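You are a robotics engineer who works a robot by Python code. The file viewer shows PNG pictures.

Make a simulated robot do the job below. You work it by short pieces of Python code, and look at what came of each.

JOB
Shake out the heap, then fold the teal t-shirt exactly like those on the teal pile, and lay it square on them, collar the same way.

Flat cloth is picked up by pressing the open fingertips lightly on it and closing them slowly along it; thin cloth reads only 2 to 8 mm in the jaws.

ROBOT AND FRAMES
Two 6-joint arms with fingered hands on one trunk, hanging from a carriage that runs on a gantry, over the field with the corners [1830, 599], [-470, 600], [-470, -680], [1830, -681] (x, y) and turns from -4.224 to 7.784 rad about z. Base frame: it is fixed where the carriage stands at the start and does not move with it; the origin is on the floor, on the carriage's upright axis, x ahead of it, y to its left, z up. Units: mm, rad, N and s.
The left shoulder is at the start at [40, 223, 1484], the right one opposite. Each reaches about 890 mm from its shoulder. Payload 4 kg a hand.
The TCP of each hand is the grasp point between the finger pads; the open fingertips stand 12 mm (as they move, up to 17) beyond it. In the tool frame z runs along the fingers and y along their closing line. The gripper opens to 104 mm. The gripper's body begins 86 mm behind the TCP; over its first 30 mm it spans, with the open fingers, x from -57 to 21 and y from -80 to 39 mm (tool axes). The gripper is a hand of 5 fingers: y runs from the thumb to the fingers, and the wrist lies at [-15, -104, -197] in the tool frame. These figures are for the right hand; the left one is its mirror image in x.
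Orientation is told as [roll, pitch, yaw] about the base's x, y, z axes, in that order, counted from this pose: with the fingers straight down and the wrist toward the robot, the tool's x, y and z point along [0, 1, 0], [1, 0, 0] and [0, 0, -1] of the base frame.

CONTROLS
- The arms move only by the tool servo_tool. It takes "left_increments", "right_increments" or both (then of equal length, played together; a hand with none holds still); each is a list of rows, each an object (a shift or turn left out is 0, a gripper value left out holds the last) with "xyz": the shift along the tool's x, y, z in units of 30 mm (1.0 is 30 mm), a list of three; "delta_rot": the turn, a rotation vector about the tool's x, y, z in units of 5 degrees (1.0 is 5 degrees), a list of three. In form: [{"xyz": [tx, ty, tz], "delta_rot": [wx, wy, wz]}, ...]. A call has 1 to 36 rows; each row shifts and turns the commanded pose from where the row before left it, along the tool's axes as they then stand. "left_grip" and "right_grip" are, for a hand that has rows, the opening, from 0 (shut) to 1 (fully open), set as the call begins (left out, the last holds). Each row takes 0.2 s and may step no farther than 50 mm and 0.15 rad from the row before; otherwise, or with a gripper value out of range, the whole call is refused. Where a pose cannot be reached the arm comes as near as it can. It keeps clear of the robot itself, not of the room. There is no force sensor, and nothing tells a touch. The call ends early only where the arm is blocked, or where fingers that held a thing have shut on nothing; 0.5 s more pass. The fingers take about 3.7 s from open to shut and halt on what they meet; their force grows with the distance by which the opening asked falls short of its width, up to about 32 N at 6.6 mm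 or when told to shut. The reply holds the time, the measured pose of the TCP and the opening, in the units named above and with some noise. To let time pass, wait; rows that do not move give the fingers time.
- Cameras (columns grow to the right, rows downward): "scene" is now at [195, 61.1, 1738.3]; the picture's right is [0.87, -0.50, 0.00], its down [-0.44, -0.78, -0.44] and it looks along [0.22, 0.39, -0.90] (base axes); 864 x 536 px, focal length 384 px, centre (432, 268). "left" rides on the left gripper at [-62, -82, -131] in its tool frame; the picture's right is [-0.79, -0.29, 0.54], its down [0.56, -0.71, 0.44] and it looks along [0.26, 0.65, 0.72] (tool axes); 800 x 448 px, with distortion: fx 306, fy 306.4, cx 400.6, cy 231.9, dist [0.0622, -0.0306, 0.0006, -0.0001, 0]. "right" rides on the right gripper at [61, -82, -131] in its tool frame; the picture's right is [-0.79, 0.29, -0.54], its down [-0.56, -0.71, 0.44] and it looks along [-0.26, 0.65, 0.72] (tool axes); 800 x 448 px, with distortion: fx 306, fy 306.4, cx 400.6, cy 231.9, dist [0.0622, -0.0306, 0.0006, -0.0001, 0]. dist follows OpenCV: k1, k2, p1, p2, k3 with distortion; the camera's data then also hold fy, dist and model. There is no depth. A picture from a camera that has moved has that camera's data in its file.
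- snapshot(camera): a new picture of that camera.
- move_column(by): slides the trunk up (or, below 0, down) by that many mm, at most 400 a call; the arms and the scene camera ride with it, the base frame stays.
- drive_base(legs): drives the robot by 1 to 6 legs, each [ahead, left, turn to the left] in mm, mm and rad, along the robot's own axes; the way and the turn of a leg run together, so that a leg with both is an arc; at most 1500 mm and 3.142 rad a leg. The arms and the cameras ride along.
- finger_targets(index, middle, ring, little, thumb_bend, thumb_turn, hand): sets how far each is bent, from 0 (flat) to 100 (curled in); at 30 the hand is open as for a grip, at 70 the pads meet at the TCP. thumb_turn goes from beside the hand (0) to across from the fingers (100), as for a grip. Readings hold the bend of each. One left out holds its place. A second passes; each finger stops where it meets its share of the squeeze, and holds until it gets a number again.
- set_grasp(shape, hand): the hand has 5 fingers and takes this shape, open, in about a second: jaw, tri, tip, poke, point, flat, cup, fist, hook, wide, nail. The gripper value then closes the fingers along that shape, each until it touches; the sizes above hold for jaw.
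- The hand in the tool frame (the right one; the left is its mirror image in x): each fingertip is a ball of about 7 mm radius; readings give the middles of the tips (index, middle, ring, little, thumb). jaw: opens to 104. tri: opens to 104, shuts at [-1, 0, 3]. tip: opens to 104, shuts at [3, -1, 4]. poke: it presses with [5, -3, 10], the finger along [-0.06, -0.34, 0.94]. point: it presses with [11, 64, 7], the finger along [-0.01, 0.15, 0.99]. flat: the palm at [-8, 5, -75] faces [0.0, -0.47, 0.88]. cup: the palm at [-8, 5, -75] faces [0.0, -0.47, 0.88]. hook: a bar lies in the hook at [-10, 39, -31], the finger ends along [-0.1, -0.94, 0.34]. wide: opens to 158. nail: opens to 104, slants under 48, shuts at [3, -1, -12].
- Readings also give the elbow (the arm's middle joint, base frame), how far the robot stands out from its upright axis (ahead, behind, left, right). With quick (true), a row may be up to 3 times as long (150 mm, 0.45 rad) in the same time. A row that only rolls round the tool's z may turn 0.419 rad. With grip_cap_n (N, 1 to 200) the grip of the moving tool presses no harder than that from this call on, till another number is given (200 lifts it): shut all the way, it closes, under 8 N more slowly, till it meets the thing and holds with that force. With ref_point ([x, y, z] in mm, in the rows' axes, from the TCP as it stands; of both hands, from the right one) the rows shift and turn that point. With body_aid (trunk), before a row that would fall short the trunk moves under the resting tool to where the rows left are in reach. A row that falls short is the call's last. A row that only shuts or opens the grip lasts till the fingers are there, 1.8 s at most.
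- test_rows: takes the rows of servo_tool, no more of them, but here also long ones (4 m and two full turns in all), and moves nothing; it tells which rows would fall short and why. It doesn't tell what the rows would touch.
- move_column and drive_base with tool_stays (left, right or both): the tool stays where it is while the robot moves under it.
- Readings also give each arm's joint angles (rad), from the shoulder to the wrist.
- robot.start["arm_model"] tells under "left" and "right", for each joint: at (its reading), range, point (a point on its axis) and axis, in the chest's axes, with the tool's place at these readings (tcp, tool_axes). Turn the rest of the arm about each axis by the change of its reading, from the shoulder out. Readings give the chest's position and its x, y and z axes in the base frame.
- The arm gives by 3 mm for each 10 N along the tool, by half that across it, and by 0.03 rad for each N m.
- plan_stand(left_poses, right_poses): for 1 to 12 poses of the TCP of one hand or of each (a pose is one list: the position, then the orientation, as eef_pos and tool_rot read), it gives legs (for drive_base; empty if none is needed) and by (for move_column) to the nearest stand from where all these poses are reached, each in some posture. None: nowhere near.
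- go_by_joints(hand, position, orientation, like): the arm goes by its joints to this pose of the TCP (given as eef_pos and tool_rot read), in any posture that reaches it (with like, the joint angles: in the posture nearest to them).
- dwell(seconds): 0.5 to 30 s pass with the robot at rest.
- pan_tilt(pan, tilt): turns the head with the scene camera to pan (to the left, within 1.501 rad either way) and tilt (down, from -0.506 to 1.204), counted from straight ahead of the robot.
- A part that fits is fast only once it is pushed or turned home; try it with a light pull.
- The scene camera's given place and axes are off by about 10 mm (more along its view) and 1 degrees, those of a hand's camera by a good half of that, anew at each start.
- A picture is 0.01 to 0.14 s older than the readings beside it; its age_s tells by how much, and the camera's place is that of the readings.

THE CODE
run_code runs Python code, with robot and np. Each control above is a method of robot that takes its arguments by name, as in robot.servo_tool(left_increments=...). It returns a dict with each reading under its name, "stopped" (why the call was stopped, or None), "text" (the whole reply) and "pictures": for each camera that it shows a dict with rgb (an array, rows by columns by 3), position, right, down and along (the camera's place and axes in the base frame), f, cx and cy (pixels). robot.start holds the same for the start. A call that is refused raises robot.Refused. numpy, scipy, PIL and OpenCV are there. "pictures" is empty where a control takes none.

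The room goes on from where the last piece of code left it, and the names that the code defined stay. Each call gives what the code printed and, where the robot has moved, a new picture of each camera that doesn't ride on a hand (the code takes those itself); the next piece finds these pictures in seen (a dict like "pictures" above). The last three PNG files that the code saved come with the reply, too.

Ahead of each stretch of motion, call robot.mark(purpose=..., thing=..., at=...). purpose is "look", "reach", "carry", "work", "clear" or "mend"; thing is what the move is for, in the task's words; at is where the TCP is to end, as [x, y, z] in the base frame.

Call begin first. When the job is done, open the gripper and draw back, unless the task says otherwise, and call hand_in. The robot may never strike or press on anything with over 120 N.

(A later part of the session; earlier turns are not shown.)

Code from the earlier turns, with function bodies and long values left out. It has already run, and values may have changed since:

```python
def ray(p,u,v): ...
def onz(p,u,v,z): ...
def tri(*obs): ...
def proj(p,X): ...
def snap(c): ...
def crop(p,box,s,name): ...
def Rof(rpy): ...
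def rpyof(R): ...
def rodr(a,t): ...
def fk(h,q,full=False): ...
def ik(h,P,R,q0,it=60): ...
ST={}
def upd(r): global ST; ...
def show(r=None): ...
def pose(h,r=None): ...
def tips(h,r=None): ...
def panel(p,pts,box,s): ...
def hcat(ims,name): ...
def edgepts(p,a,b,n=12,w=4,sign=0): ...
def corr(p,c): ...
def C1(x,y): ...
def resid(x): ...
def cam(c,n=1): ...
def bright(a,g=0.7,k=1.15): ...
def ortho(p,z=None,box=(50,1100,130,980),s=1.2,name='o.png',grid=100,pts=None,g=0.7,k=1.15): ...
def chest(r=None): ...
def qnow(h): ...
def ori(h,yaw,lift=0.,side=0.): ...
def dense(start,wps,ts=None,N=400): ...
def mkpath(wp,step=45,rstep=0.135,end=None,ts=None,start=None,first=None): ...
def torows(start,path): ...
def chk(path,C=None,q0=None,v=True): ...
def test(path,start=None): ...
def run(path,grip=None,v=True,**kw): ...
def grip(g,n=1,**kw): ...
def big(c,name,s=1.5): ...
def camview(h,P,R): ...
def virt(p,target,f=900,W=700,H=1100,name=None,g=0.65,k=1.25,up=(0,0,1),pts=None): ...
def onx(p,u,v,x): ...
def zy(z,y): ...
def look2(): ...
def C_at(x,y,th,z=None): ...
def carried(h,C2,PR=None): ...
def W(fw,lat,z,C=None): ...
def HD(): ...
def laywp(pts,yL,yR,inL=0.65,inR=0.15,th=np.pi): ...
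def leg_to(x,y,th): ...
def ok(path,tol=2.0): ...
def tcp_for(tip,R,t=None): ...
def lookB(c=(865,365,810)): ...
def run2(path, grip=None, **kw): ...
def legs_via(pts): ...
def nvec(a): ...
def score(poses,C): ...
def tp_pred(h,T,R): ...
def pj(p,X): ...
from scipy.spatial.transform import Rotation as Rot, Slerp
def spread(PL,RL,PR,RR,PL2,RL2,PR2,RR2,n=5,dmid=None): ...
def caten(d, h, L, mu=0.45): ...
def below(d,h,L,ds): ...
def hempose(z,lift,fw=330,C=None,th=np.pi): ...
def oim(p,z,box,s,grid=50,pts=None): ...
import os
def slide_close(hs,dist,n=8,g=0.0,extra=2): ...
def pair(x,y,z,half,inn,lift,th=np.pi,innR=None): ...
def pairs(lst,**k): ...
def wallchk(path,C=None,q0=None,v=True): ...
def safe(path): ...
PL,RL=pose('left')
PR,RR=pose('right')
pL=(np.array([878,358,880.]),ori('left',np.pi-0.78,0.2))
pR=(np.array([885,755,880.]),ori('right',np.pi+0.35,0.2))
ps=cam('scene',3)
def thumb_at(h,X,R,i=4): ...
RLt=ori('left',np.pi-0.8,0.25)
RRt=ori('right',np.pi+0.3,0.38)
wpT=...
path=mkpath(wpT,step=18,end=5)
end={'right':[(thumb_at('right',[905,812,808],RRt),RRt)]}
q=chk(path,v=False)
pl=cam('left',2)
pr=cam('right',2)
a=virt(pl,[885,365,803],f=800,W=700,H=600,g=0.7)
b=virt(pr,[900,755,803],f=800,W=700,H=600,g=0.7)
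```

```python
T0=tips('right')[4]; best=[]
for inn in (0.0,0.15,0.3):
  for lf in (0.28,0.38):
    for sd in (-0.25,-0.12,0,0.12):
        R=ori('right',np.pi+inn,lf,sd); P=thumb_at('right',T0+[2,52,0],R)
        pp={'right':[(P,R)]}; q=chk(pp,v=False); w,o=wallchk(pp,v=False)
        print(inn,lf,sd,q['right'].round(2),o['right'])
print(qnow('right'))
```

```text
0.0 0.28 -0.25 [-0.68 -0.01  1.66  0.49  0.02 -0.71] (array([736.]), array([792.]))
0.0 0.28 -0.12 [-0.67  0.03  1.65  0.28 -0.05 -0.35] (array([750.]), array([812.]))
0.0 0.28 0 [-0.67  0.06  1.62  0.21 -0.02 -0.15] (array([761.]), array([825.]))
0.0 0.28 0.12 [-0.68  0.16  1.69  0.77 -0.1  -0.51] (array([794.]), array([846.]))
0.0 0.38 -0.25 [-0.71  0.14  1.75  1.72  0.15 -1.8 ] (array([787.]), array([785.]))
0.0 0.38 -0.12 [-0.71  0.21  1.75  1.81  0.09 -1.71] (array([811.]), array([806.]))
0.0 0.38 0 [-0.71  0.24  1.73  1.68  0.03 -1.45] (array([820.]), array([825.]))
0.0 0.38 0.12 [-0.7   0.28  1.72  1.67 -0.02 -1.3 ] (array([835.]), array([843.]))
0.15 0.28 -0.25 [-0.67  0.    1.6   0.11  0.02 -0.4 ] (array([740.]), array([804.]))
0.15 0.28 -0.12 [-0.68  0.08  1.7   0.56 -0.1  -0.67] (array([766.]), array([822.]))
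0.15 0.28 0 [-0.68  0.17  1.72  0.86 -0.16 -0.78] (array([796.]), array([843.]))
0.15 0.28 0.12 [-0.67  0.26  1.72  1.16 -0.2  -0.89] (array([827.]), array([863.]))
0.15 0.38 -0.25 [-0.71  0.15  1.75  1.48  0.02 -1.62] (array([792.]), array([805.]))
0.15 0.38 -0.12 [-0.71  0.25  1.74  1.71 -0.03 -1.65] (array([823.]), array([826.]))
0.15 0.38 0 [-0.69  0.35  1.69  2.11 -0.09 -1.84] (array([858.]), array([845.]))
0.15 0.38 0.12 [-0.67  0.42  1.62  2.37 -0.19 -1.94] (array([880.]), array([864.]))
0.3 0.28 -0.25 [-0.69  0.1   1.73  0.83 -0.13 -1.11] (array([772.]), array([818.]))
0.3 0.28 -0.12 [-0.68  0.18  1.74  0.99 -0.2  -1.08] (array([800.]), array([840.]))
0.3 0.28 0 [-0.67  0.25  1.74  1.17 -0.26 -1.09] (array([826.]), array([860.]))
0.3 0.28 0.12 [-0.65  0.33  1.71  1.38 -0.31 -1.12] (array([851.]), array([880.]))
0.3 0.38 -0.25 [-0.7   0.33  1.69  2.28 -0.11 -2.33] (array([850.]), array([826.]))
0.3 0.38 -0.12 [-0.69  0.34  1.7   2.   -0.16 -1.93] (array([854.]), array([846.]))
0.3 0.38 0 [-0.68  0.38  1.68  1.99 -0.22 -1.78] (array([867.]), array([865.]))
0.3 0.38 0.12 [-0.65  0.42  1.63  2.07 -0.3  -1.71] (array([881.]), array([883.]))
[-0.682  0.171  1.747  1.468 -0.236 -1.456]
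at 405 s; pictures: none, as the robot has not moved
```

```python
R0r=pose('right')[1]; R1r=ori('right',np.pi+0.3,0.27,-0.03); n=8
sl=Slerp([0,1],Rot.from_matrix([R0r,R1r]))
path={'right':[(thumb_at('right',T0+np.array([2,52,0])*(i+1)/n,sl((i+1)/n).as_matrix()),sl((i+1)/n).as_matrix()) for i in range(n)]}
safe(path)
robot.mark(purpose='mend',thing='teal t-shirt',at=path['right'][-1][0].tolist())
run(path); print(tips('left')[[0,4]],tips('right')[[0,4]],ST['stands out'])
ps=cam('scene',2); pl=cam('left',2); pr=cam('right',2)
ortho(ps,z=803,box=(150,1050,220,900),s=1.5,name='o.png',grid=50)
a=virt(pl,[890,400,803],f=500,W=700,H=600,g=0.7); b=virt(pr,[900,770,803],f=500,W=700,H=600,g=0.7); hcat([a['im'],b['im']],'hh.png')
```

```text
right 8 rows; worst 0.2 jump 0.06 margin 0.47 bad [] q [-0.67  0.23  1.74  1.08 -0.25 -1.04]
right elbow y max 817 wrist y max 854 tcp y max 799 q1 min 0.18
right at [868.1 798.7 823. ] err [-2.2 -0.6  0.4] 0.003 gap 63.5 t 407.4
[[838.301 422.438 828.686]
 [884.356 362.143 809.261]] [[834.376 778.757 829.109]
 [904.829 811.534 809.075]] [310.0, 220.0, 310.0, 390.0]
at 407 s; pictures: scene, o.png, hh.png
```

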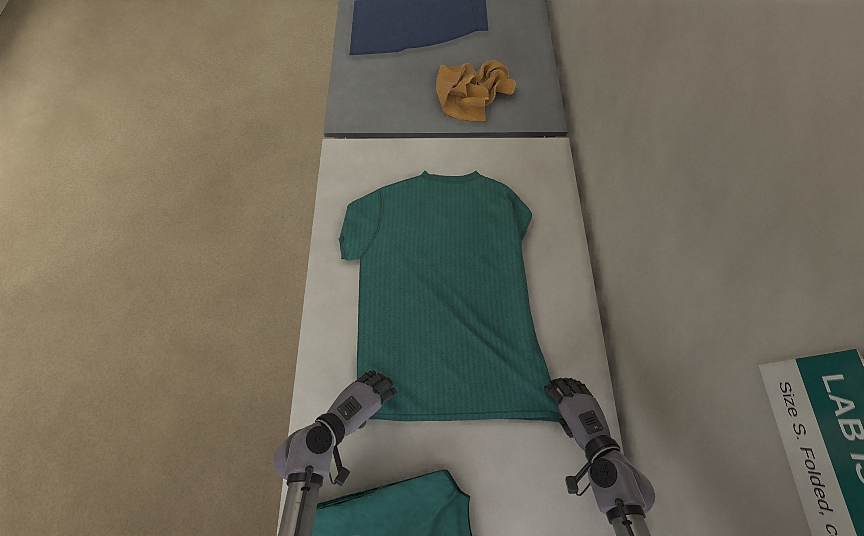

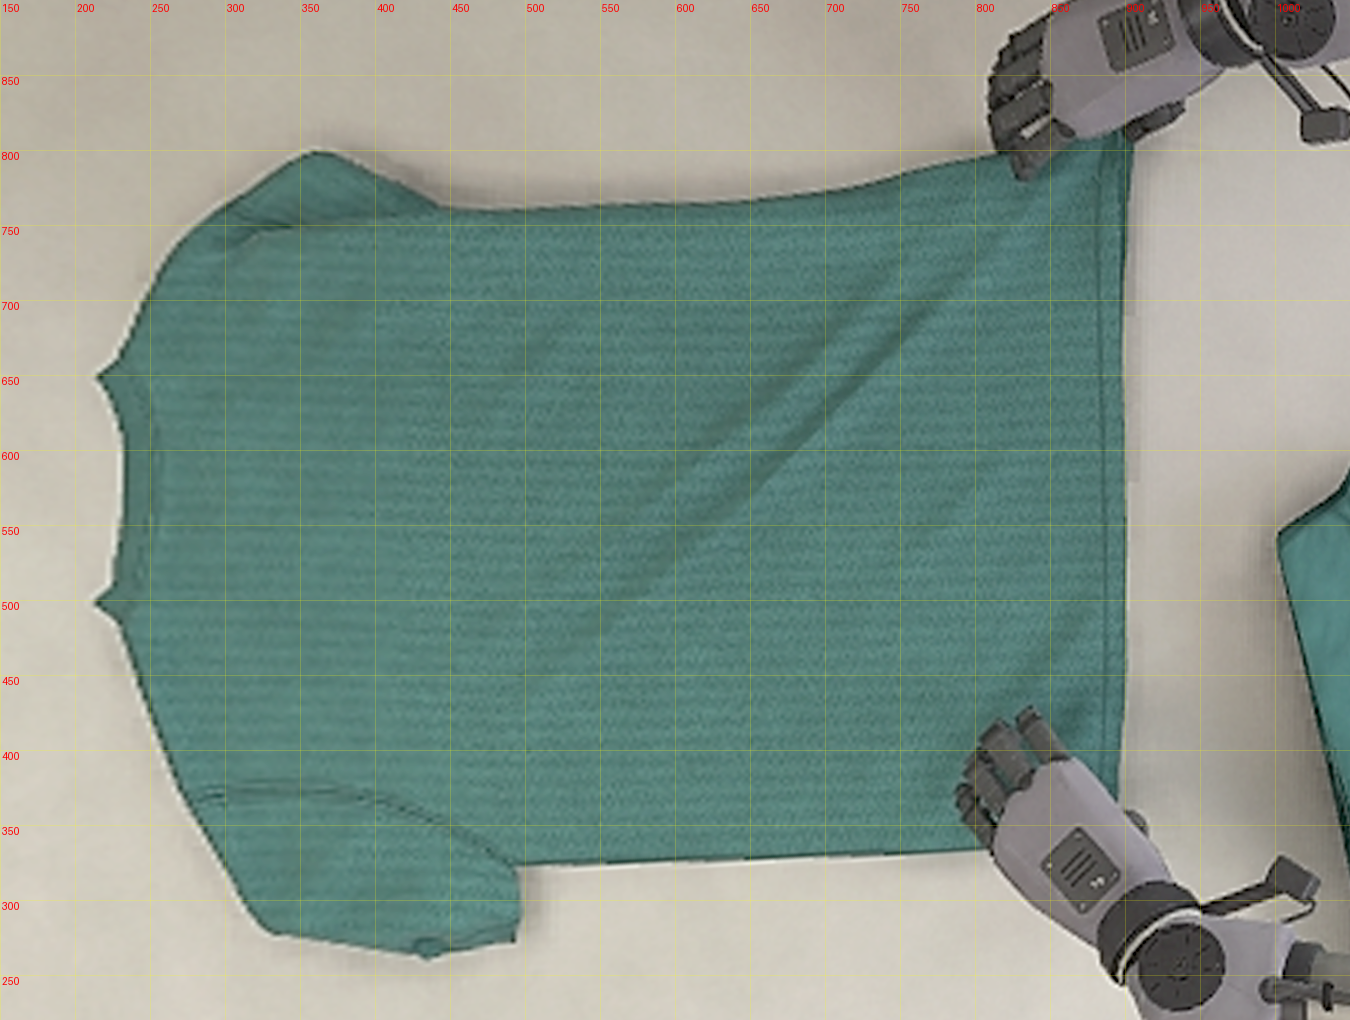

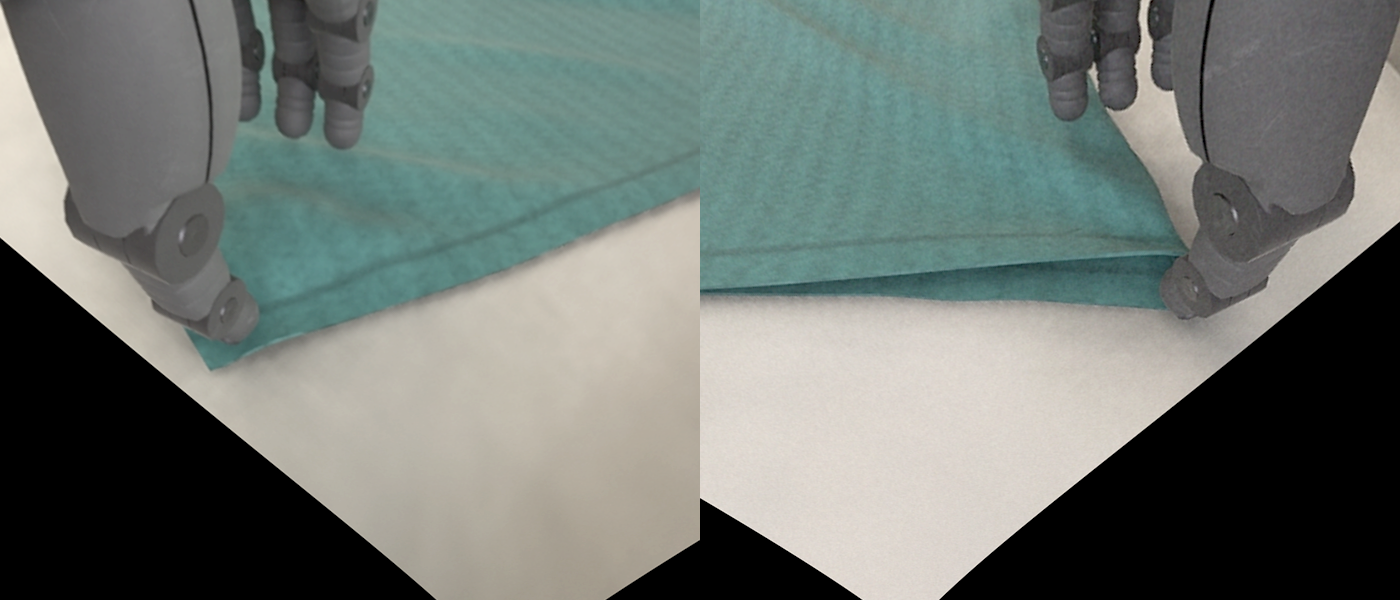

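```python
H=np.pi/2
poses={'left':[([329,772,811],ori('left',0.6,0.02)),([345,810,900],ori('left',0.9,0.1)),([370,890,811],ori('left',H-0.4,0.02)),([375,713,1020],ori('left',H-0.4,0.3)),([375,500,835],ori('left',H-0.4,0.45))],
       'right':[([880,795,811],ori('right',H+0.2,0.02)),([880,713,890],ori('right',H+0.2,0.3)),([880,640,830],ori('right',H+0.2,0.5))]}
for xb in (600,630,660):
  for yb in (260,300,340):
    for zb in (1483,1400):
        m,qs=score(poses,C_at(xb,yb,H,zb)); print(xb,yb,zb,round(m,3),qs['left'][2],qs['left'][4],qs['right'][2])
```

```text
600 260 1483 -14.569 [0.83, 0.01, 0.05, 0.64, -0.32, -0.93] [-0.7, 0.24, 1.8, 1.6, -0.27, -1.55] [-0.35, 0.26, 1.51, 1.72, -0.2, -1.54]
600 260 1400 0.022 [0.55, 0.01, 0.81, 0.37, -0.77, -0.59] [-0.82, 0.23, 2.06, 1.21, -0.29, -1.16] [-0.48, 0.19, 1.83, 0.78, -0.24, -0.65]
600 300 1483 -0.0 [0.63, 0.02, 0.39, 0.61, -0.47, -0.87] [-0.73, 0.32, 1.68, 2.24, -0.34, -2.14] [-0.44, 0.32, 1.53, 2.12, -0.2, -1.89]
600 300 1400 -0.004 [0.38, 0.01, 1.08, 0.33, -0.86, -0.54] [-0.92, 0.3, 2.08, 1.51, -0.22, -1.41] [-0.59, 0.22, 1.89, 0.86, -0.19, -0.71]
600 340 1483 0.031 [0.36, 0.01, 0.84, 0.45, -0.62, -0.69] [-0.8, 0.34, 1.63, 2.51, -0.41, -2.4] [-0.52, 0.38, 1.5, 2.58, -0.26, -2.3]
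600 340 1400 -0.033 [0.24, 0.01, 1.28, 0.32, -0.91, -0.52] [-0.99, 0.5, 1.97, 2.62, -0.2, -2.38] [-0.7, 0.25, 1.94, 1.0, -0.13, -0.84]
630 260 1483 -12.244 [0.85, 0.06, 0.03, 0.74, -0.34, -1.03] [-0.66, 0.54, 1.63, -2.86, -0.32, -1.75] [-0.36, 0.17, 1.54, 1.52, -0.19, -1.43]
630 260 1400 0.01 [0.56, 0.06, 0.79, 0.44, -0.77, -0.64] [-0.83, 0.37, 2.04, 1.37, -0.22, -1.19] [-0.47, 0.1, 1.84, 0.71, -0.27, -0.68]
630 300 1483 -0.017 [0.69, 0.07, 0.29, 0.75, -0.46, -1.02] [-0.73, 0.41, 1.62, 2.43, -0.37, -2.25] [-0.45, 0.22, 1.59, 1.82, -0.18, -1.69]
630 300 1400 -0.035 [0.39, 0.07, 1.07, 0.41, -0.87, -0.58] [-0.92, 0.55, 2.01, 2.24, -0.13, -1.93] [-0.58, 0.11, 1.9, 0.79, -0.23, -0.75]
630 340 1483 0.009 [0.37, 0.07, 0.82, 0.54, -0.63, -0.75] [-0.79, 0.42, 1.57, 2.64, -0.45, -2.46] [-0.53, 0.3, 1.56, 2.4, -0.22, -2.2]
630 340 1400 -0.118 [0.24, 0.07, 1.27, 0.39, -0.92, -0.54] [-1.01, 0.51, 2.08, 1.98, -0.1, -1.74] [-0.69, 0.14, 1.96, 0.93, -0.18, -0.87]
660 260 1483 -12.796 [0.6, 0.09, 0.52, 0.55, -0.54, -0.78] [-0.64, 0.46, 1.59, 2.34, -0.36, -2.09] [-0.36, 0.08, 1.55, 1.37, -0.19, -1.37]
660 260 1400 -0.03 [0.59, 0.11, 0.75, 0.52, -0.78, -0.7] [-0.84, 0.55, 2.01, 1.73, -0.14, -1.41] [-0.47, -0.0, 1.85, 0.66, -0.3, -0.72]
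660 300 1483 -9.528 [0.75, 0.12, 0.19, 0.88, -0.46, -1.15] [-0.7, 0.55, 1.46, -2.86, -0.5, -2.41] [-0.46, 0.12, 1.61, 1.61, -0.18, -1.57]
660 300 1400 -0.089 [0.4, 0.12, 1.04, 0.48, -0.87, -0.62] [-0.94, 0.59, 2.04, 1.9, -0.08, -1.57] [-0.58, 0.01, 1.92, 0.75, -0.27, -0.81]
660 340 1483 -0.007 [0.4, 0.12, 0.78, 0.63, -0.64, -0.82] [-0.78, 0.49, 1.52, 2.74, -0.49, -2.49] [-0.54, 0.2, 1.62, 2.12, -0.19, -2.02]
660 340 1400 -0.195 [0.25, 0.14, 1.25, 0.47, -0.92, -0.57] [-1.04, 0.6, 2.09, 1.91, -0.03, -1.6] [-0.69, 0.03, 1.97, 0.89, -0.22, -0.93]
at 407 s; pictures: none, as the robot has not moved
```

```python
th=HD(); PL,RL=pose('left'); PR,RR=pose('right')
tL=(W(420,280,930),ori('left',th-0.95,0.1)); tR=(W(420,-255,930),ori('right',th+0.3,0.1))
path=mkpath({'left':[(PL+[0,0,10],RL),(PL+[-5,-5,45],RL),tL],'right':[(PR+[7,0,7],RR),(PR+[20,-3,42],RR),tR]},step=40,first=6,end=25); safe(path)
robot.mark(purpose='reach',thing='teal t-shirt',at=[335,750,930])
run2(path,grip={'left':0.4,'right':0.36})
ps=cam('scene',2); ortho(ps,z=803,box=(150,1050,220,900),s=1.5,name='o.png',grid=50)
r=upd(robot.drive_base(legs=legs_via([(612,325,np.pi/2)]))); show(); print(r.get('stopped'),ST['stands out'])
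ps=cam('scene',3); ortho(ps,z=803,box=(150,1050,200,950),s=1.5,name='o2.png',grid=50)
```

```text
left 11 rows; worst 0.1 jump 0.1 margin 0.35 bad [] q [-0.08  0.36  1.72  0.97 -1.19 -1.  ]
right 11 rows; worst 0.2 jump 0.21 margin 0.35 bad [] q [-0.22  0.08  1.85  0.31 -0.92 -0.35]
left elbow y max 309 wrist y max 271 tcp y max 389 q1 min -0.05
right elbow y max 817 wrist y max 854 tcp y max 799 q1 min 0.08
left at [678.6 240.6 927.5] err [ 0.6  0.3 -2.5] 0.008 gap 40.9 t 410.1
right at [683.8 774.5 929.4] err [ 1.9 -0.8 -0.6] 0.008 gap 36.0 t 410.1
time_s 414.4; left_eef_pos [150.8, 507.3, 927.2]; left_tool_rot [-0.002, -0.106, 1.115]; left_finger_gap 40.9; right_eef_pos [620.9, 760.4, 929.2]; right_tool_rot [-0.003, -0.103, 2.372]; right_finger_gap 36.0; robot x, y, heading [596.0, 271.1, 2.065]; chest position [595.7, 270.9, 1483.4]; trunk travel left (down, up) [-656.0, 144.0]; 
None [490.0, 90.0, 440.0, 350.0]
at 414 s; pictures: scene, o.png, o2.png
```

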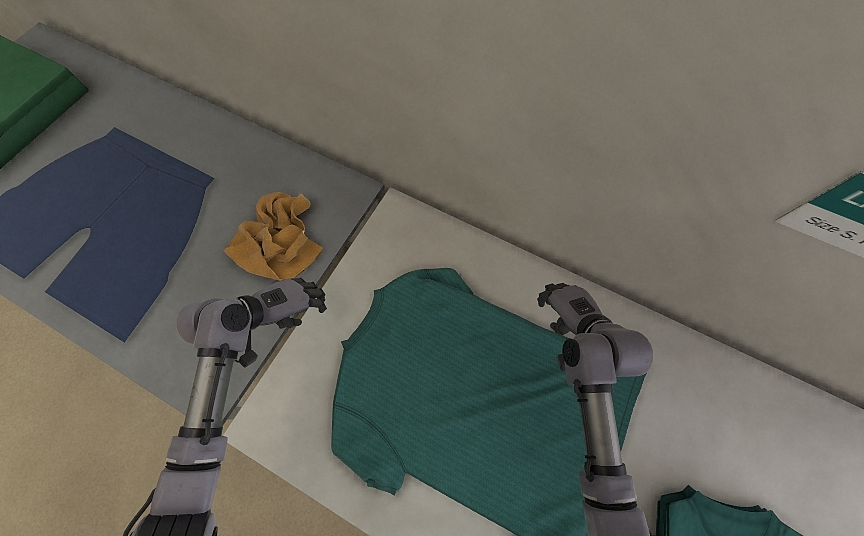

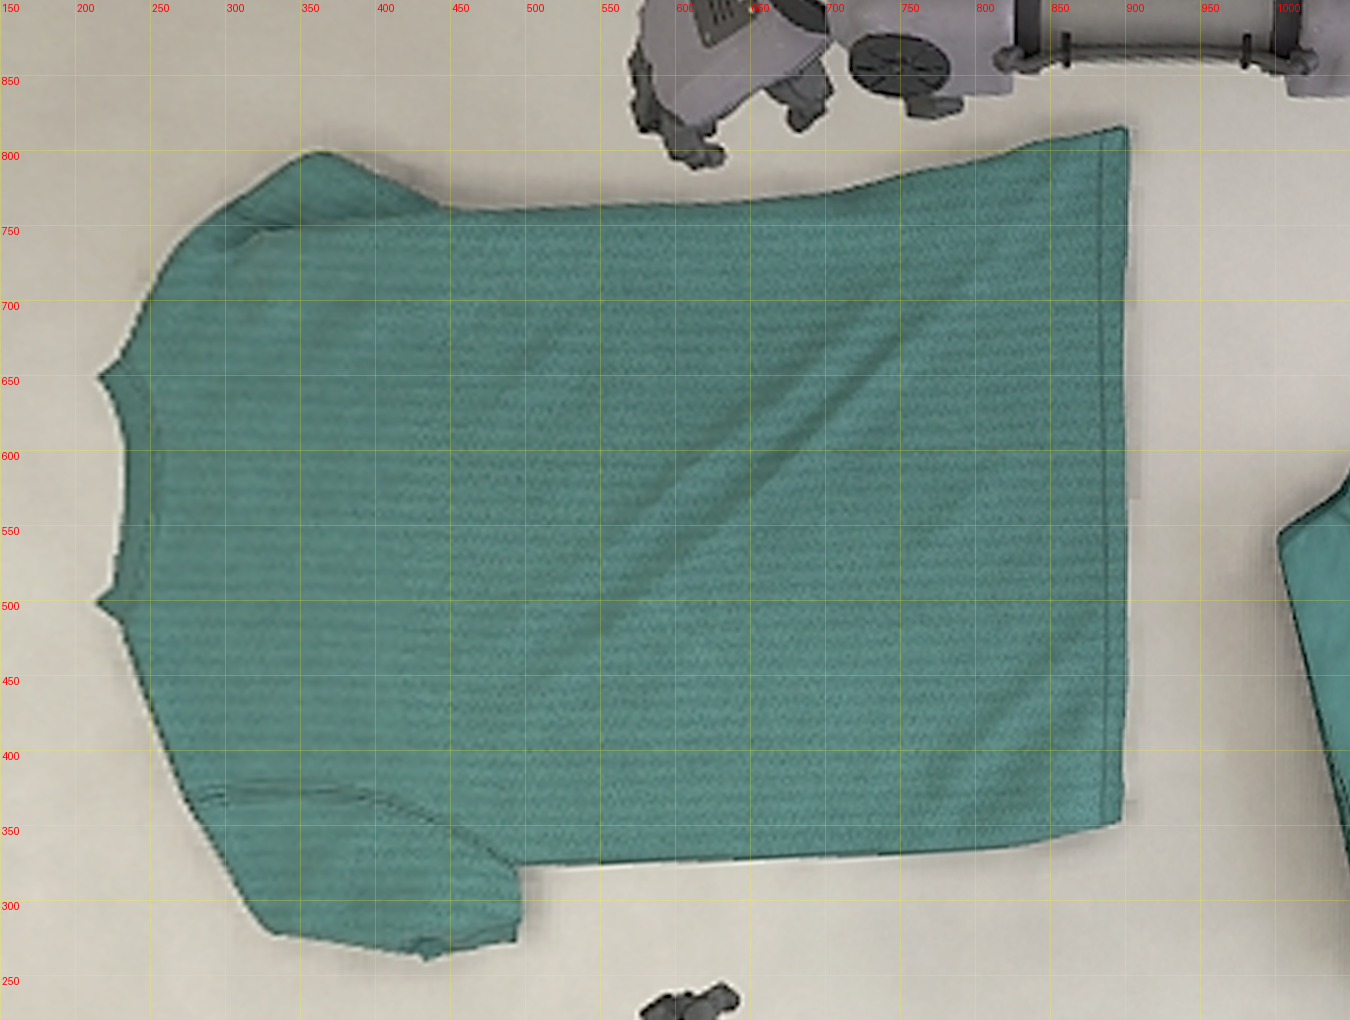

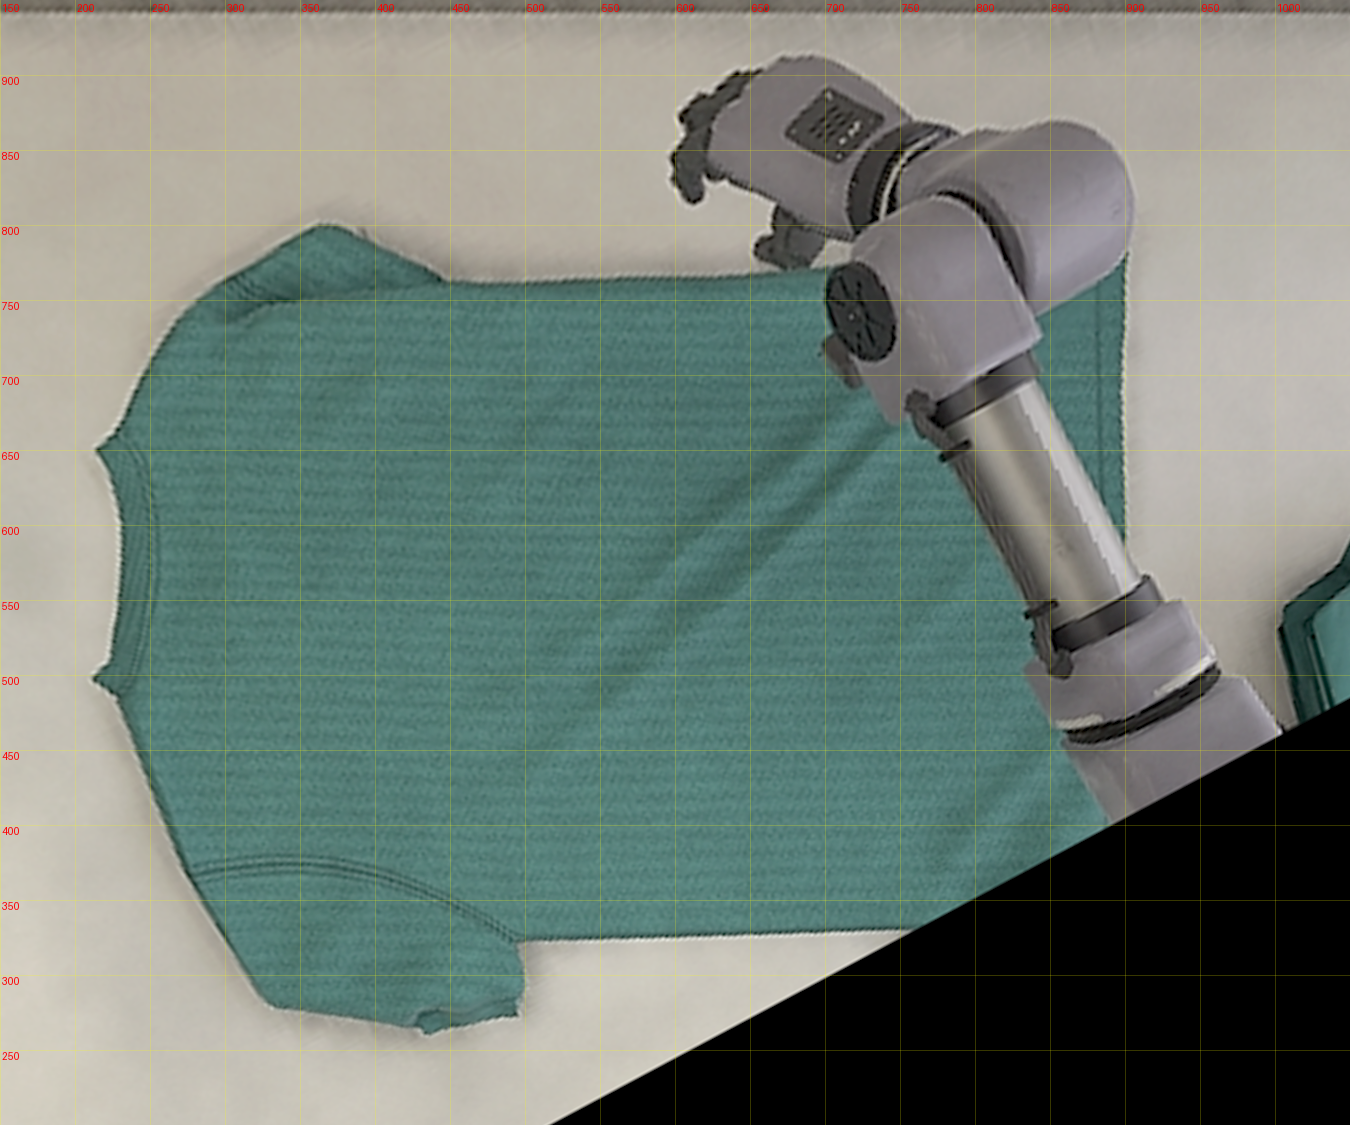

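```python
H=2.065
poses={'left':[([329,772,811],ori('left',0.75,0.02)),([345,810,900],ori('left',0.95,0.1)),([370,880,811],ori('left',1.2,0.02)),([375,713,1020],ori('left',1.25,0.3)),([375,505,835],ori('left',1.25,0.4))],
       'right':[([880,795,811],ori('right',2.2,0.02)),([880,720,890],ori('right',2.3,0.2)),([880,650,830],ori('right',2.4,0.3))]}
res=[]
for xb in (680,720,760,800):
  for yb in (300,340,380,420):
    for zb in (1483,1420,1360):
        m,qs=score(poses,C_at(xb,yb,H,zb)); res.append((round(m,3),xb,yb,zb,qs))
res.sort(key=lambda r:-r[0])
for r in res[:8]: print(r)
```

```text
(np.float64(0.039), 800, 380, 1360, {'left': [[0.59, 0.12, 0.91, 0.76, -1.41, -1.46], [0.53, 0.09, 1.28, 0.75, -1.47, -1.09], [0.72, -0.07, 0.67, 0.51, -0.98, -1.03], [0.11, 0.34, 2.13, 0.9, -1.38, -0.48], [-0.6, 0.84, 1.93, 1.8, -0.52, -1.32]], 'right': [[-0.47, 0.05, 2.05, 0.13, -0.92, -0.14], [-0.79, -0.03, 2.4, 0.25, -0.8, -0.36], [-0.95, -0.04, 2.26, 0.64, -0.48, -0.83]]})
(np.float64(0.02), 760, 420, 1420, {'left': [[0.43, 0.09, 0.99, 0.76, -1.33, -1.5], [0.34, 0.06, 1.38, 0.73, -1.39, -1.13], [0.55, -0.1, 0.78, 0.5, -0.91, -1.06], [-0.11, 0.27, 2.19, 0.84, -1.26, -0.59], [-0.63, 0.68, 1.8, 1.88, -0.58, -1.6]], 'right': [[-0.59, 0.1, 1.91, 0.19, -0.66, -0.16], [-0.92, 0.07, 2.24, 0.35, -0.49, -0.39], [-1.0, 0.11, 2.07, 1.08, -0.26, -1.16]]})
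(np.float64(0.007), 800, 420, 1420, {'left': [[0.55, 0.15, 0.79, 0.82, -1.3, -1.6], [0.42, 0.13, 1.26, 0.81, -1.38, -1.18], [0.67, -0.03, 0.57, 0.61, -0.87, -1.17], [-0.07, 0.42, 2.11, 0.97, -1.18, -0.58], [-0.57, 0.75, 1.7, 2.02, -0.63, -1.67]], 'right': [[-0.53, -0.03, 1.89, 0.11, -0.71, -0.22], [-0.85, -0.11, 2.24, 0.33, -0.61, -0.55], [-0.95, -0.05, 2.07, 0.93, -0.36, -1.15]]})
(np.float64(-0.005), 760, 420, 1360, {'left': [[0.36, 0.1, 1.28, 0.75, -1.49, -1.35], [0.35, 0.07, 1.56, 0.72, -1.53, -1.01], [0.46, -0.12, 1.1, 0.41, -1.13, -0.93], [-0.04, 0.34, 2.31, 0.86, -1.37, -0.43], [-0.77, 0.9, 2.02, 1.94, -0.38, -1.48]], 'right': [[-0.64, 0.13, 2.12, 0.16, -0.81, -0.09], [-0.99, 0.09, 2.43, 0.27, -0.61, -0.29], [-1.11, 0.08, 2.27, 0.83, -0.32, -0.93]]})
(np.float64(-0.018), 760, 380, 1360, {'left': [[0.49, 0.06, 1.09, 0.7, -1.44, -1.38], [0.46, 0.01, 1.4, 0.67, -1.49, -1.05], [0.62, -0.14, 0.85, 0.42, -1.02, -0.95], [0.08, 0.18, 2.21, 0.77, -1.47, -0.5], [-0.65, 0.73, 2.03, 1.58, -0.52, -1.2]], 'right': [[-0.54, 0.21, 2.06, 0.21, -0.84, -0.05], [-0.89, 0.22, 2.39, 0.23, -0.64, -0.13], [-1.02, 0.14, 2.24, 0.69, -0.35, -0.72]]})
(np.float64(-0.04), 800, 420, 1360, {'left': [[0.45, 0.17, 1.14, 0.81, -1.47, -1.41], [0.41, 0.15, 1.46, 0.81, -1.51, -1.05], [0.54, -0.05, 0.99, 0.5, -1.11, -0.98], [-0.02, 0.51, 2.23, 1.0, -1.25, -0.41], [-0.71, 0.99, 1.9, 2.21, -0.43, -1.65]], 'right': [[-0.57, -0.03, 2.11, 0.09, -0.88, -0.2], [-0.9, -0.16, 2.45, 0.29, -0.77, -0.53], [-1.05, -0.11, 2.28, 0.76, -0.46, -1.02]]})
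(np.float64(-0.049), 720, 420, 1420, {'left': [[0.34, 0.03, 1.13, 0.69, -1.34, -1.44], [0.28, -0.02, 1.47, 0.64, -1.41, -1.11], [0.46, -0.17, 0.9, 0.4, -0.93, -1.0], [-0.14, 0.1, 2.25, 0.71, -1.35, -0.64], [-0.69, 0.58, 1.89, 1.72, -0.57, -1.53]], 'right': [[-0.65, 0.23, 1.91, 0.26, -0.59, -0.09], [-1.0, 0.25, 2.2, 0.31, -0.35, -0.21], [-1.05, 0.29, 2.06, 1.36, -0.15, -1.29]]})
(np.float64(-0.06), 720, 380, 1420, {'left': [[0.48, -0.01, 0.92, 0.67, -1.27, -1.47], [0.39, -0.06, 1.31, 0.61, -1.36, -1.13], [0.68, -0.18, 0.51, 0.46, -0.77, -1.05], [-0.03, -0.01, 2.15, 0.63, -1.4, -0.69], [-0.59, 0.48, 1.89, 1.51, -0.64, -1.38]], 'right': [[-0.56, 0.29, 1.85, 0.31, -0.62, -0.09], [-0.91, 0.34, 2.16, 0.29, -0.39, -0.09], [-0.97, 0.31, 2.04, 1.12, -0.18, -1.02]]})
at 414 s; pictures: none, as the robot has not moved
```

```python
robot.mark(purpose='reach',thing='teal t-shirt',at=[335,750,930])
h0=HD(); tot=(np.pi/2-h0)%(2*np.pi); print(tot)
X,Y=chest()[0][:2]
legs=legs_via([(X,Y,h0+tot*0.52),(612,325,np.pi/2)]); print(legs)
r=upd(robot.drive_base(legs=legs)); show(); print(r.get('stopped'),ST['stands out'])
ps=cam('scene',3); ortho(ps,z=803,box=(150,1050,200,950),s=1.5,name='o2.png',grid=50)
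pl=cam('left',3); a=virt(pl,[370,770,803],f=750,W=1100,H=700,g=0.7,name='hh.png')
```

```text
5.788675017645183
[[0.0, 0.0, 3.0101110091754943], [36.43977296107787, 71.00396486606604, 2.7785640084696883]]
time_s 428.4; left_eef_pos [357.8, 756.0, 927.3]; left_tool_rot [0.0, -0.107, 0.567]; left_finger_gap 40.9; right_eef_pos [890.9, 727.6, 929.3]; right_tool_rot [-0.004, -0.103, 1.824]; right_finger_gap 36.0; robot x, y, heading [616.8, 321.0, 1.523]; chest position [614.9, 322.5, 1483.4]; trunk travel left (down, up) [-656.0, 144.0]; 
None [490.0, 90.0, 440.0, 350.0]
at 428 s; pictures: scene, o2.png, hh.png
```

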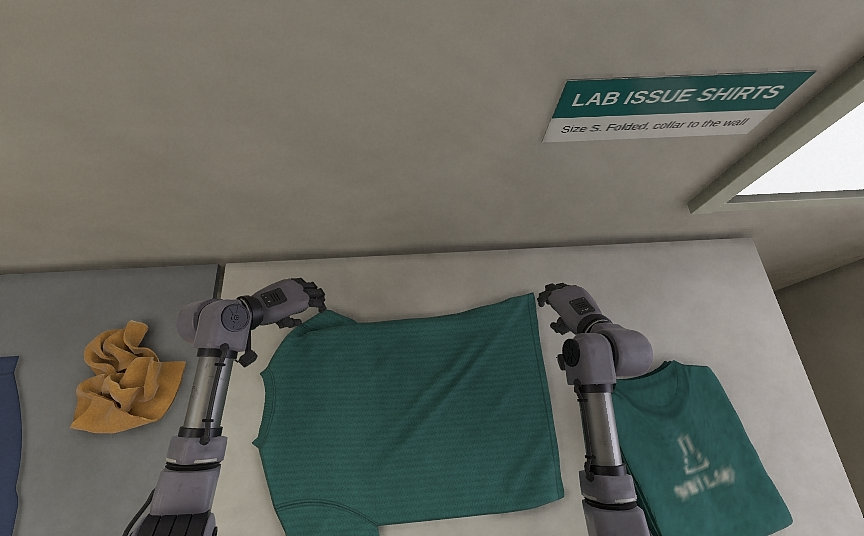

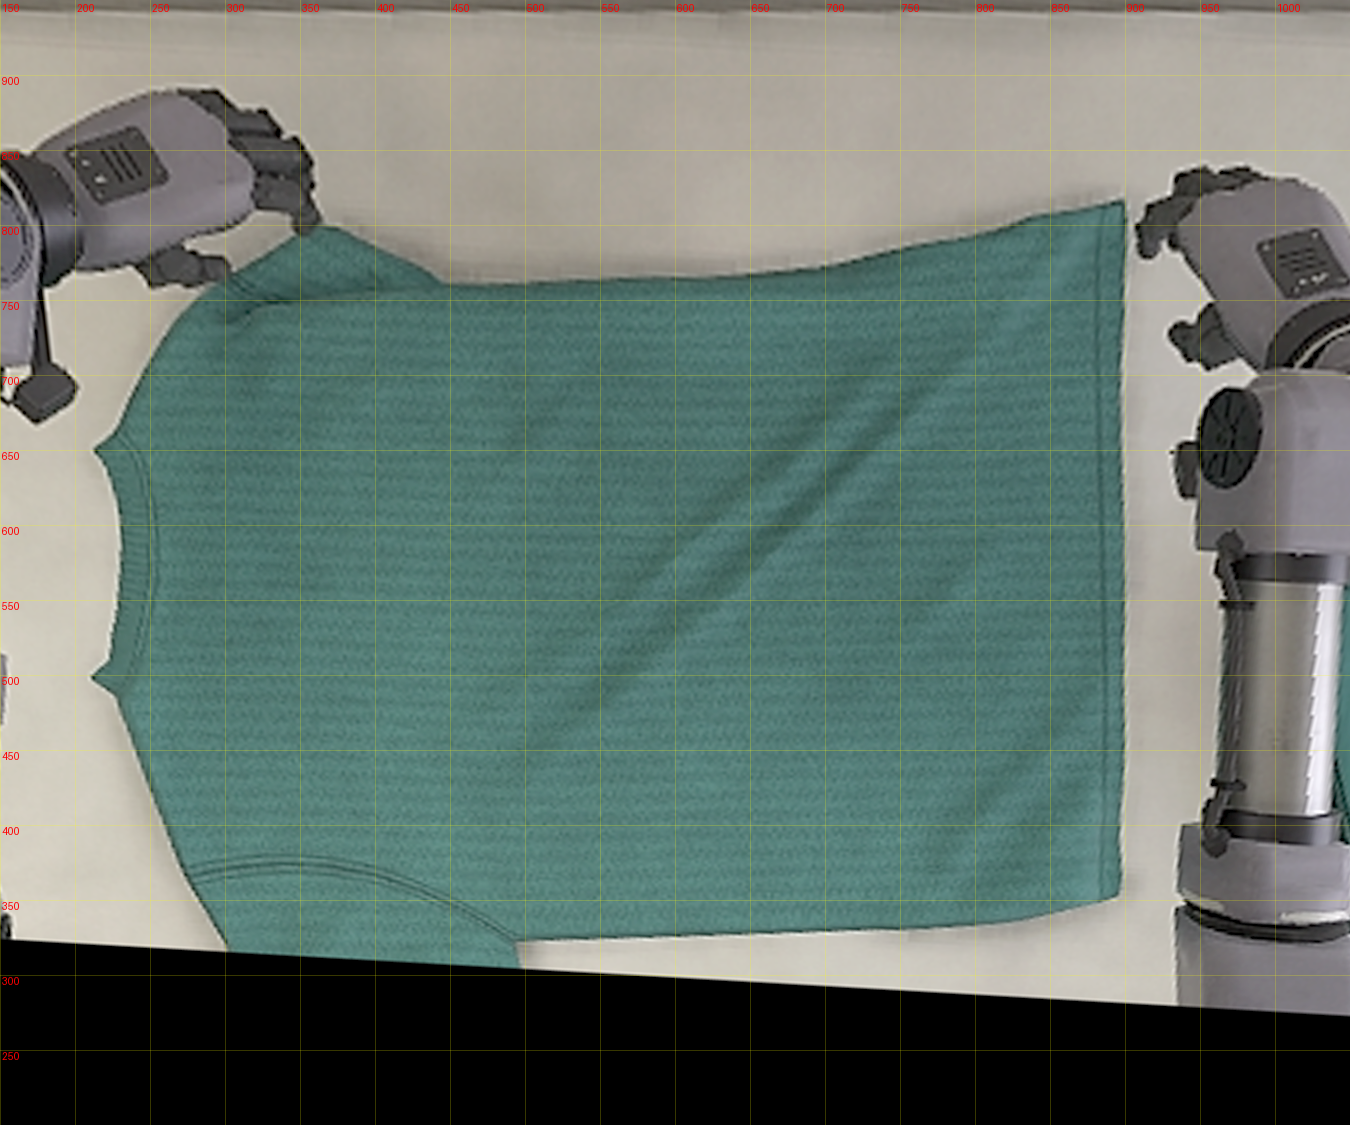

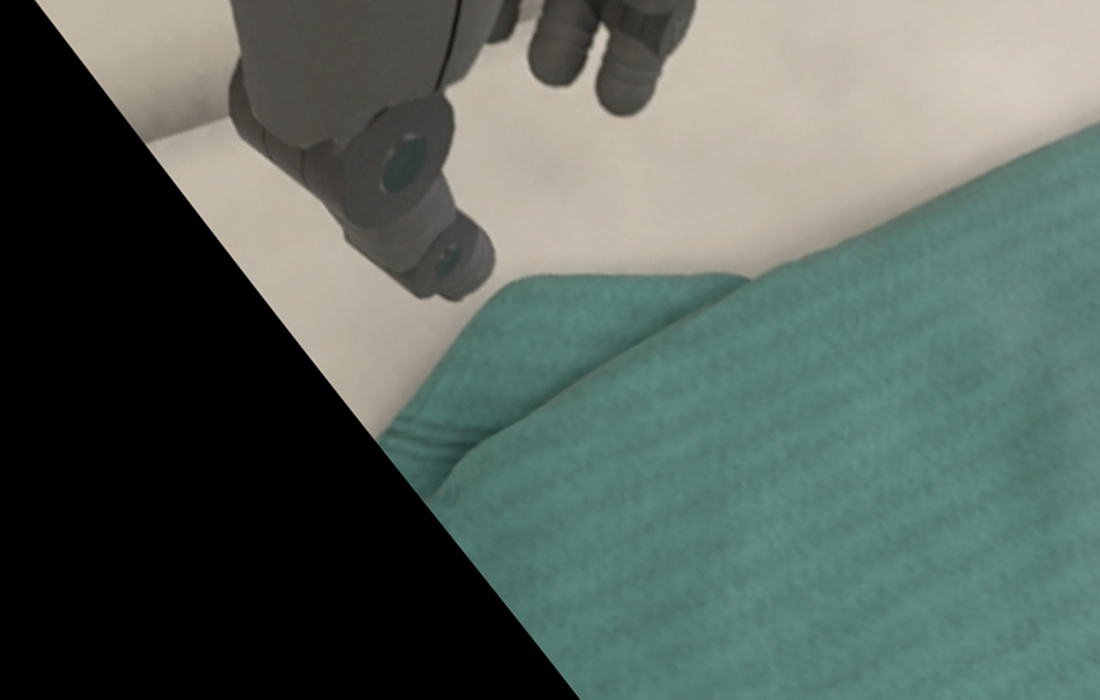

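```python
RLs=ori('left',0.85,0.02); RRh=ori('right',np.pi/2+0.25,0.02)
GL=np.array([352,781,811.]); GR=np.array([880,783,811.])
path=mkpath({'left':[(GL+[0,0,42],RLs)],'right':[(GR+[0,0,42],RRh)]},step=25,first=15,end=12); safe(path)
robot.mark(purpose='reach',thing='teal t-shirt',at=GL.tolist())
run(path,grip={'left':0.35,'right':0.33})
pl=cam('left',3); pr=cam('right',3)
def tpz(h,G,R): return np.array([G+R@np.array(t) for t in ST[h+'_fingertips']])
print(tpz('left',GL,RLs).round(),tpz('right',GR,RRh).round())
a=oim(pl,808,(290,430,710,850),5,grid=10); b=oim(pr,804,(810,950,710,850),5,grid=10); hcat([a,b],'hh.png'); os.remove('_t.png')
```

```text
left 5 rows; worst 0.0 jump 0.07 margin 0.61 bad [] q [ 0.    0.21  1.44  0.72 -0.96 -0.89]
right 5 rows; worst 0.0 jump 0.11 margin 0.41 bad [] q [ 0.02  0.01  1.4   0.27 -0.8  -0.43]
left elbow y max 409 wrist y max 709 tcp y max 781 q1 min 0.21
right elbow y max 387 wrist y max 682 tcp y max 783 q1 min 0.01
left at [352.6 780.7 852.7] err [ 0.6 -0.3 -0.3] 0.005 gap 35.6 t 429.8
right at [879.4 782.5 852.6] err [-0.6 -0.5 -0.4] 0.007 gap 33.2 t 429.8
[[374. 795. 808.]
 [362. 807. 808.]
 [348. 819. 811.]
 [333. 834. 824.]
 [335. 761. 807.]] [[867. 805. 807.]
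 [883. 809. 807.]
 [902. 813. 812.]
 [920. 820. 824.]
 [886. 759. 808.]]
at 430 s; pictures: scene, hh.png
```

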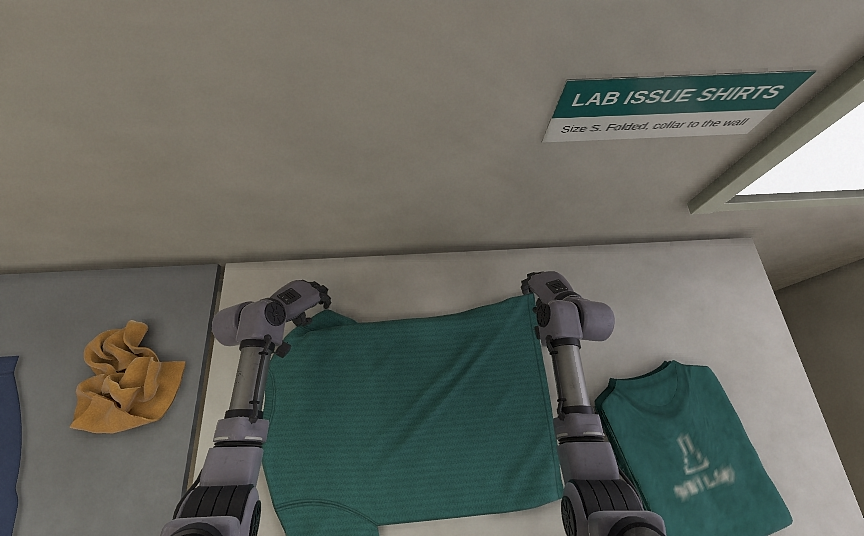

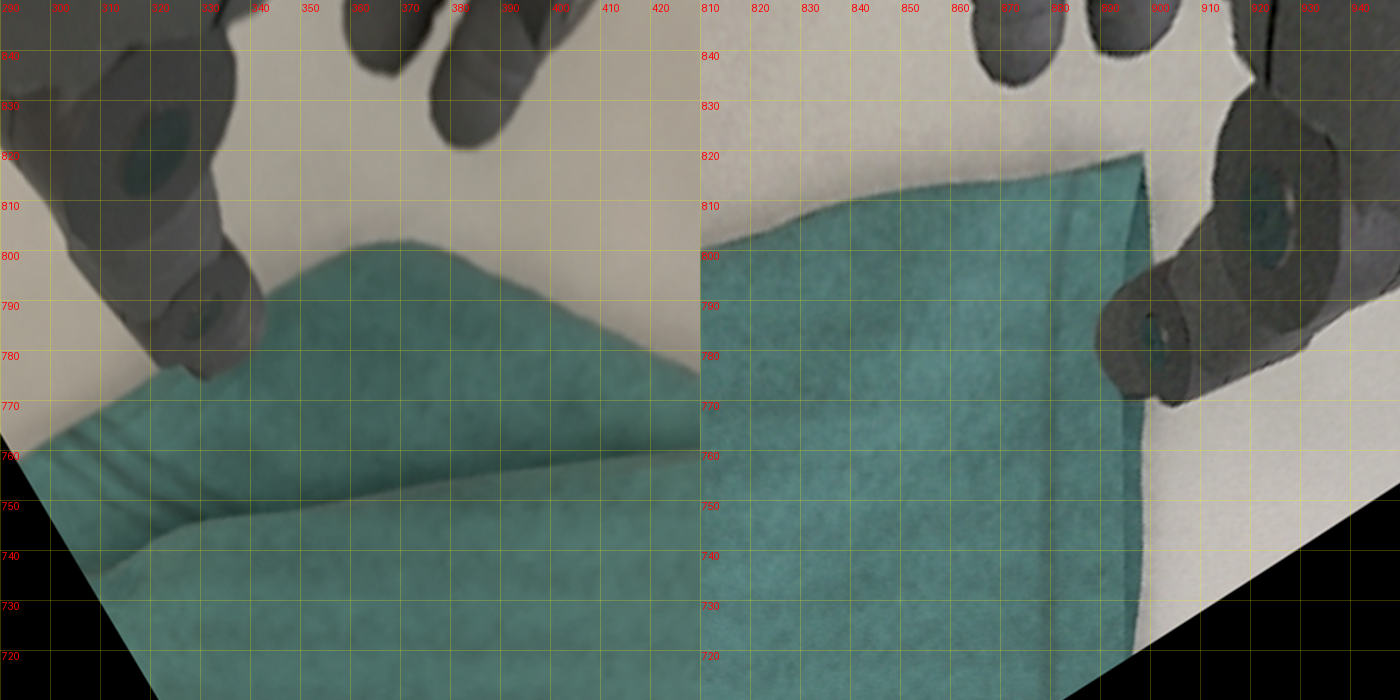

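```python
RLs=ori('left',1.0,0.02); GL=np.array([358.5,781,811.5]); GR=np.array([876,784,811.])
path=mkpath({'left':[(GL+[0,0,18],RLs),(GL,RLs)],'right':[(GR+[0,0,18],RRh),(GR,RRh)]},step=16,end=5); safe(path)
robot.mark(purpose='reach',thing='teal t-shirt',at=GL.tolist())
run(path); print(tips('left').round(),tips('right').round())
slide_close(['left','right'],{'left':-6,'right':-16},n=6)
pl=cam('left',1); pr=cam('right',1)
a=virt(pl,pose('left')[0],f=700,W=700,H=600,g=0.7); b=virt(pr,pose('right')[0],f=700,W=700,H=600,g=0.7); hcat([a['im'],b['im']],'hh.png')
```

```text
left 5 rows; worst 0.1 jump 0.06 margin 0.55 bad [] q [ 0.02  0.15  1.28  0.64 -0.78 -0.82]
right 5 rows; worst 0.1 jump 0.06 margin 0.4 bad [] q [ 0.07  0.    1.21  0.31 -0.66 -0.49]
left elbow y max 414 wrist y max 705 tcp y max 781 q1 min 0.15
right elbow y max 405 wrist y max 683 tcp y max 784 q1 min -0.0
left at [357.9 782.  813.5] err [-0.6  1.   2. ] 0.003 gap 36.3 t 431.1
right at [876.5 785.8 814. ] err [0.5 1.8 3. ] 0.005 gap 33.8 t 431.1
[[377. 799. 810.]
 [363. 810. 811.]
 [348. 819. 813.]
 [331. 831. 826.]
 [344. 759. 810.]] [[863. 808. 810.]
 [880. 812. 811.]
 [898. 816. 815.]
 [917. 822. 827.]
 [882. 762. 811.]]
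left gap 0.0 pos [354.8, 777.9, 813.4] bend [69.0, 71.0, 72.0, 72.0, 70.0, 100.0] t 433.2 None
right gap 0.0 pos [880.4, 770.1, 814.1] bend [68.0, 70.0, 72.0, 72.0, 70.0, 100.0] t 433.2 None
at 433 s; pictures: scene, hh.png
```

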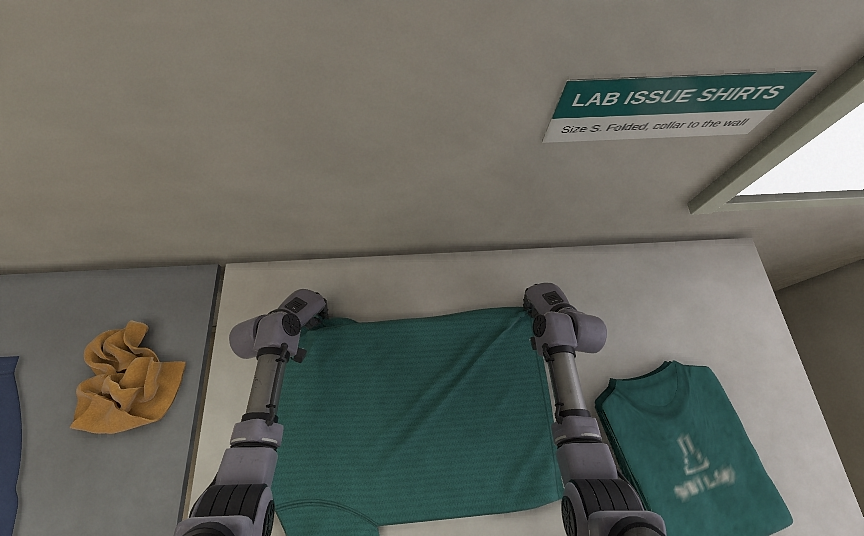

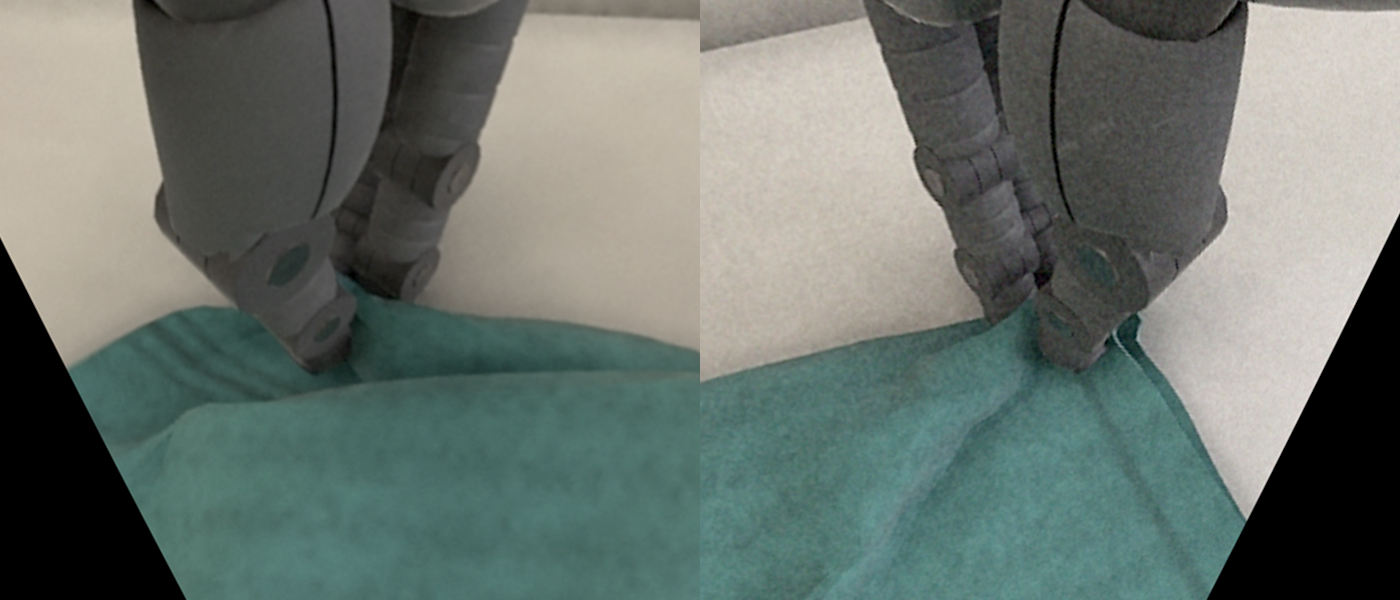

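```python
PL,RL=pose('left'); PR,RR=pose('right')
RL2=ori('left',1.15,0.15)
wp={'left':[(np.array([342,790,845.]),RL),(np.array([326,788,890.]),RL2),(np.array([320,776,925.]),RL2)],
    'right':[(np.array([880,771,835.]),RR),(np.array([880,770,855.]),RR),(np.array([880,766,875.]),ori('right',np.pi/2+0.25,0.12))]}
path=mkpath(wp,step=18,first=8,end=12); safe(path)
robot.mark(purpose='work',thing='teal t-shirt',at=wp['left'][-1][0].tolist())
run2(path)
ps=cam('scene',3); ortho(ps,z=803,box=(150,1050,300,950),s=1.5,name='o2.png',grid=50)
pl=cam('left',2); pr=cam('right',2)
a=virt(pl,[380,780,860],f=400,W=700,H=600,g=0.7); b=virt(pr,[400,790,850],f=900,W=700,H=600,g=0.7); hcat([a['im'],b['im']],'hh.png')
```

```text
left 8 rows; worst 0.1 jump 0.08 margin 0.57 bad [] q [-0.19  0.31  1.76  0.61 -0.81 -0.44]
right 8 rows; worst 0.2 jump 0.05 margin 0.41 bad [] q [-0.1   0.03  1.57  0.34 -0.75 -0.45]
left elbow y max 412 wrist y max 704 tcp y max 790 q1 min 0.17
right elbow y max 386 wrist y max 668 tcp y max 771 q1 min 0.01
left at [320.4 773.7 923.6] err [ 0.4 -2.3 -1.4] 0.005 gap 0.0 t 436.0
right at [879.9 764.6 872.6] err [-0.1 -1.4 -2.4] 0.003 gap 0.0 t 436.0
at 437 s; pictures: scene, o2.png, hh.png
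```

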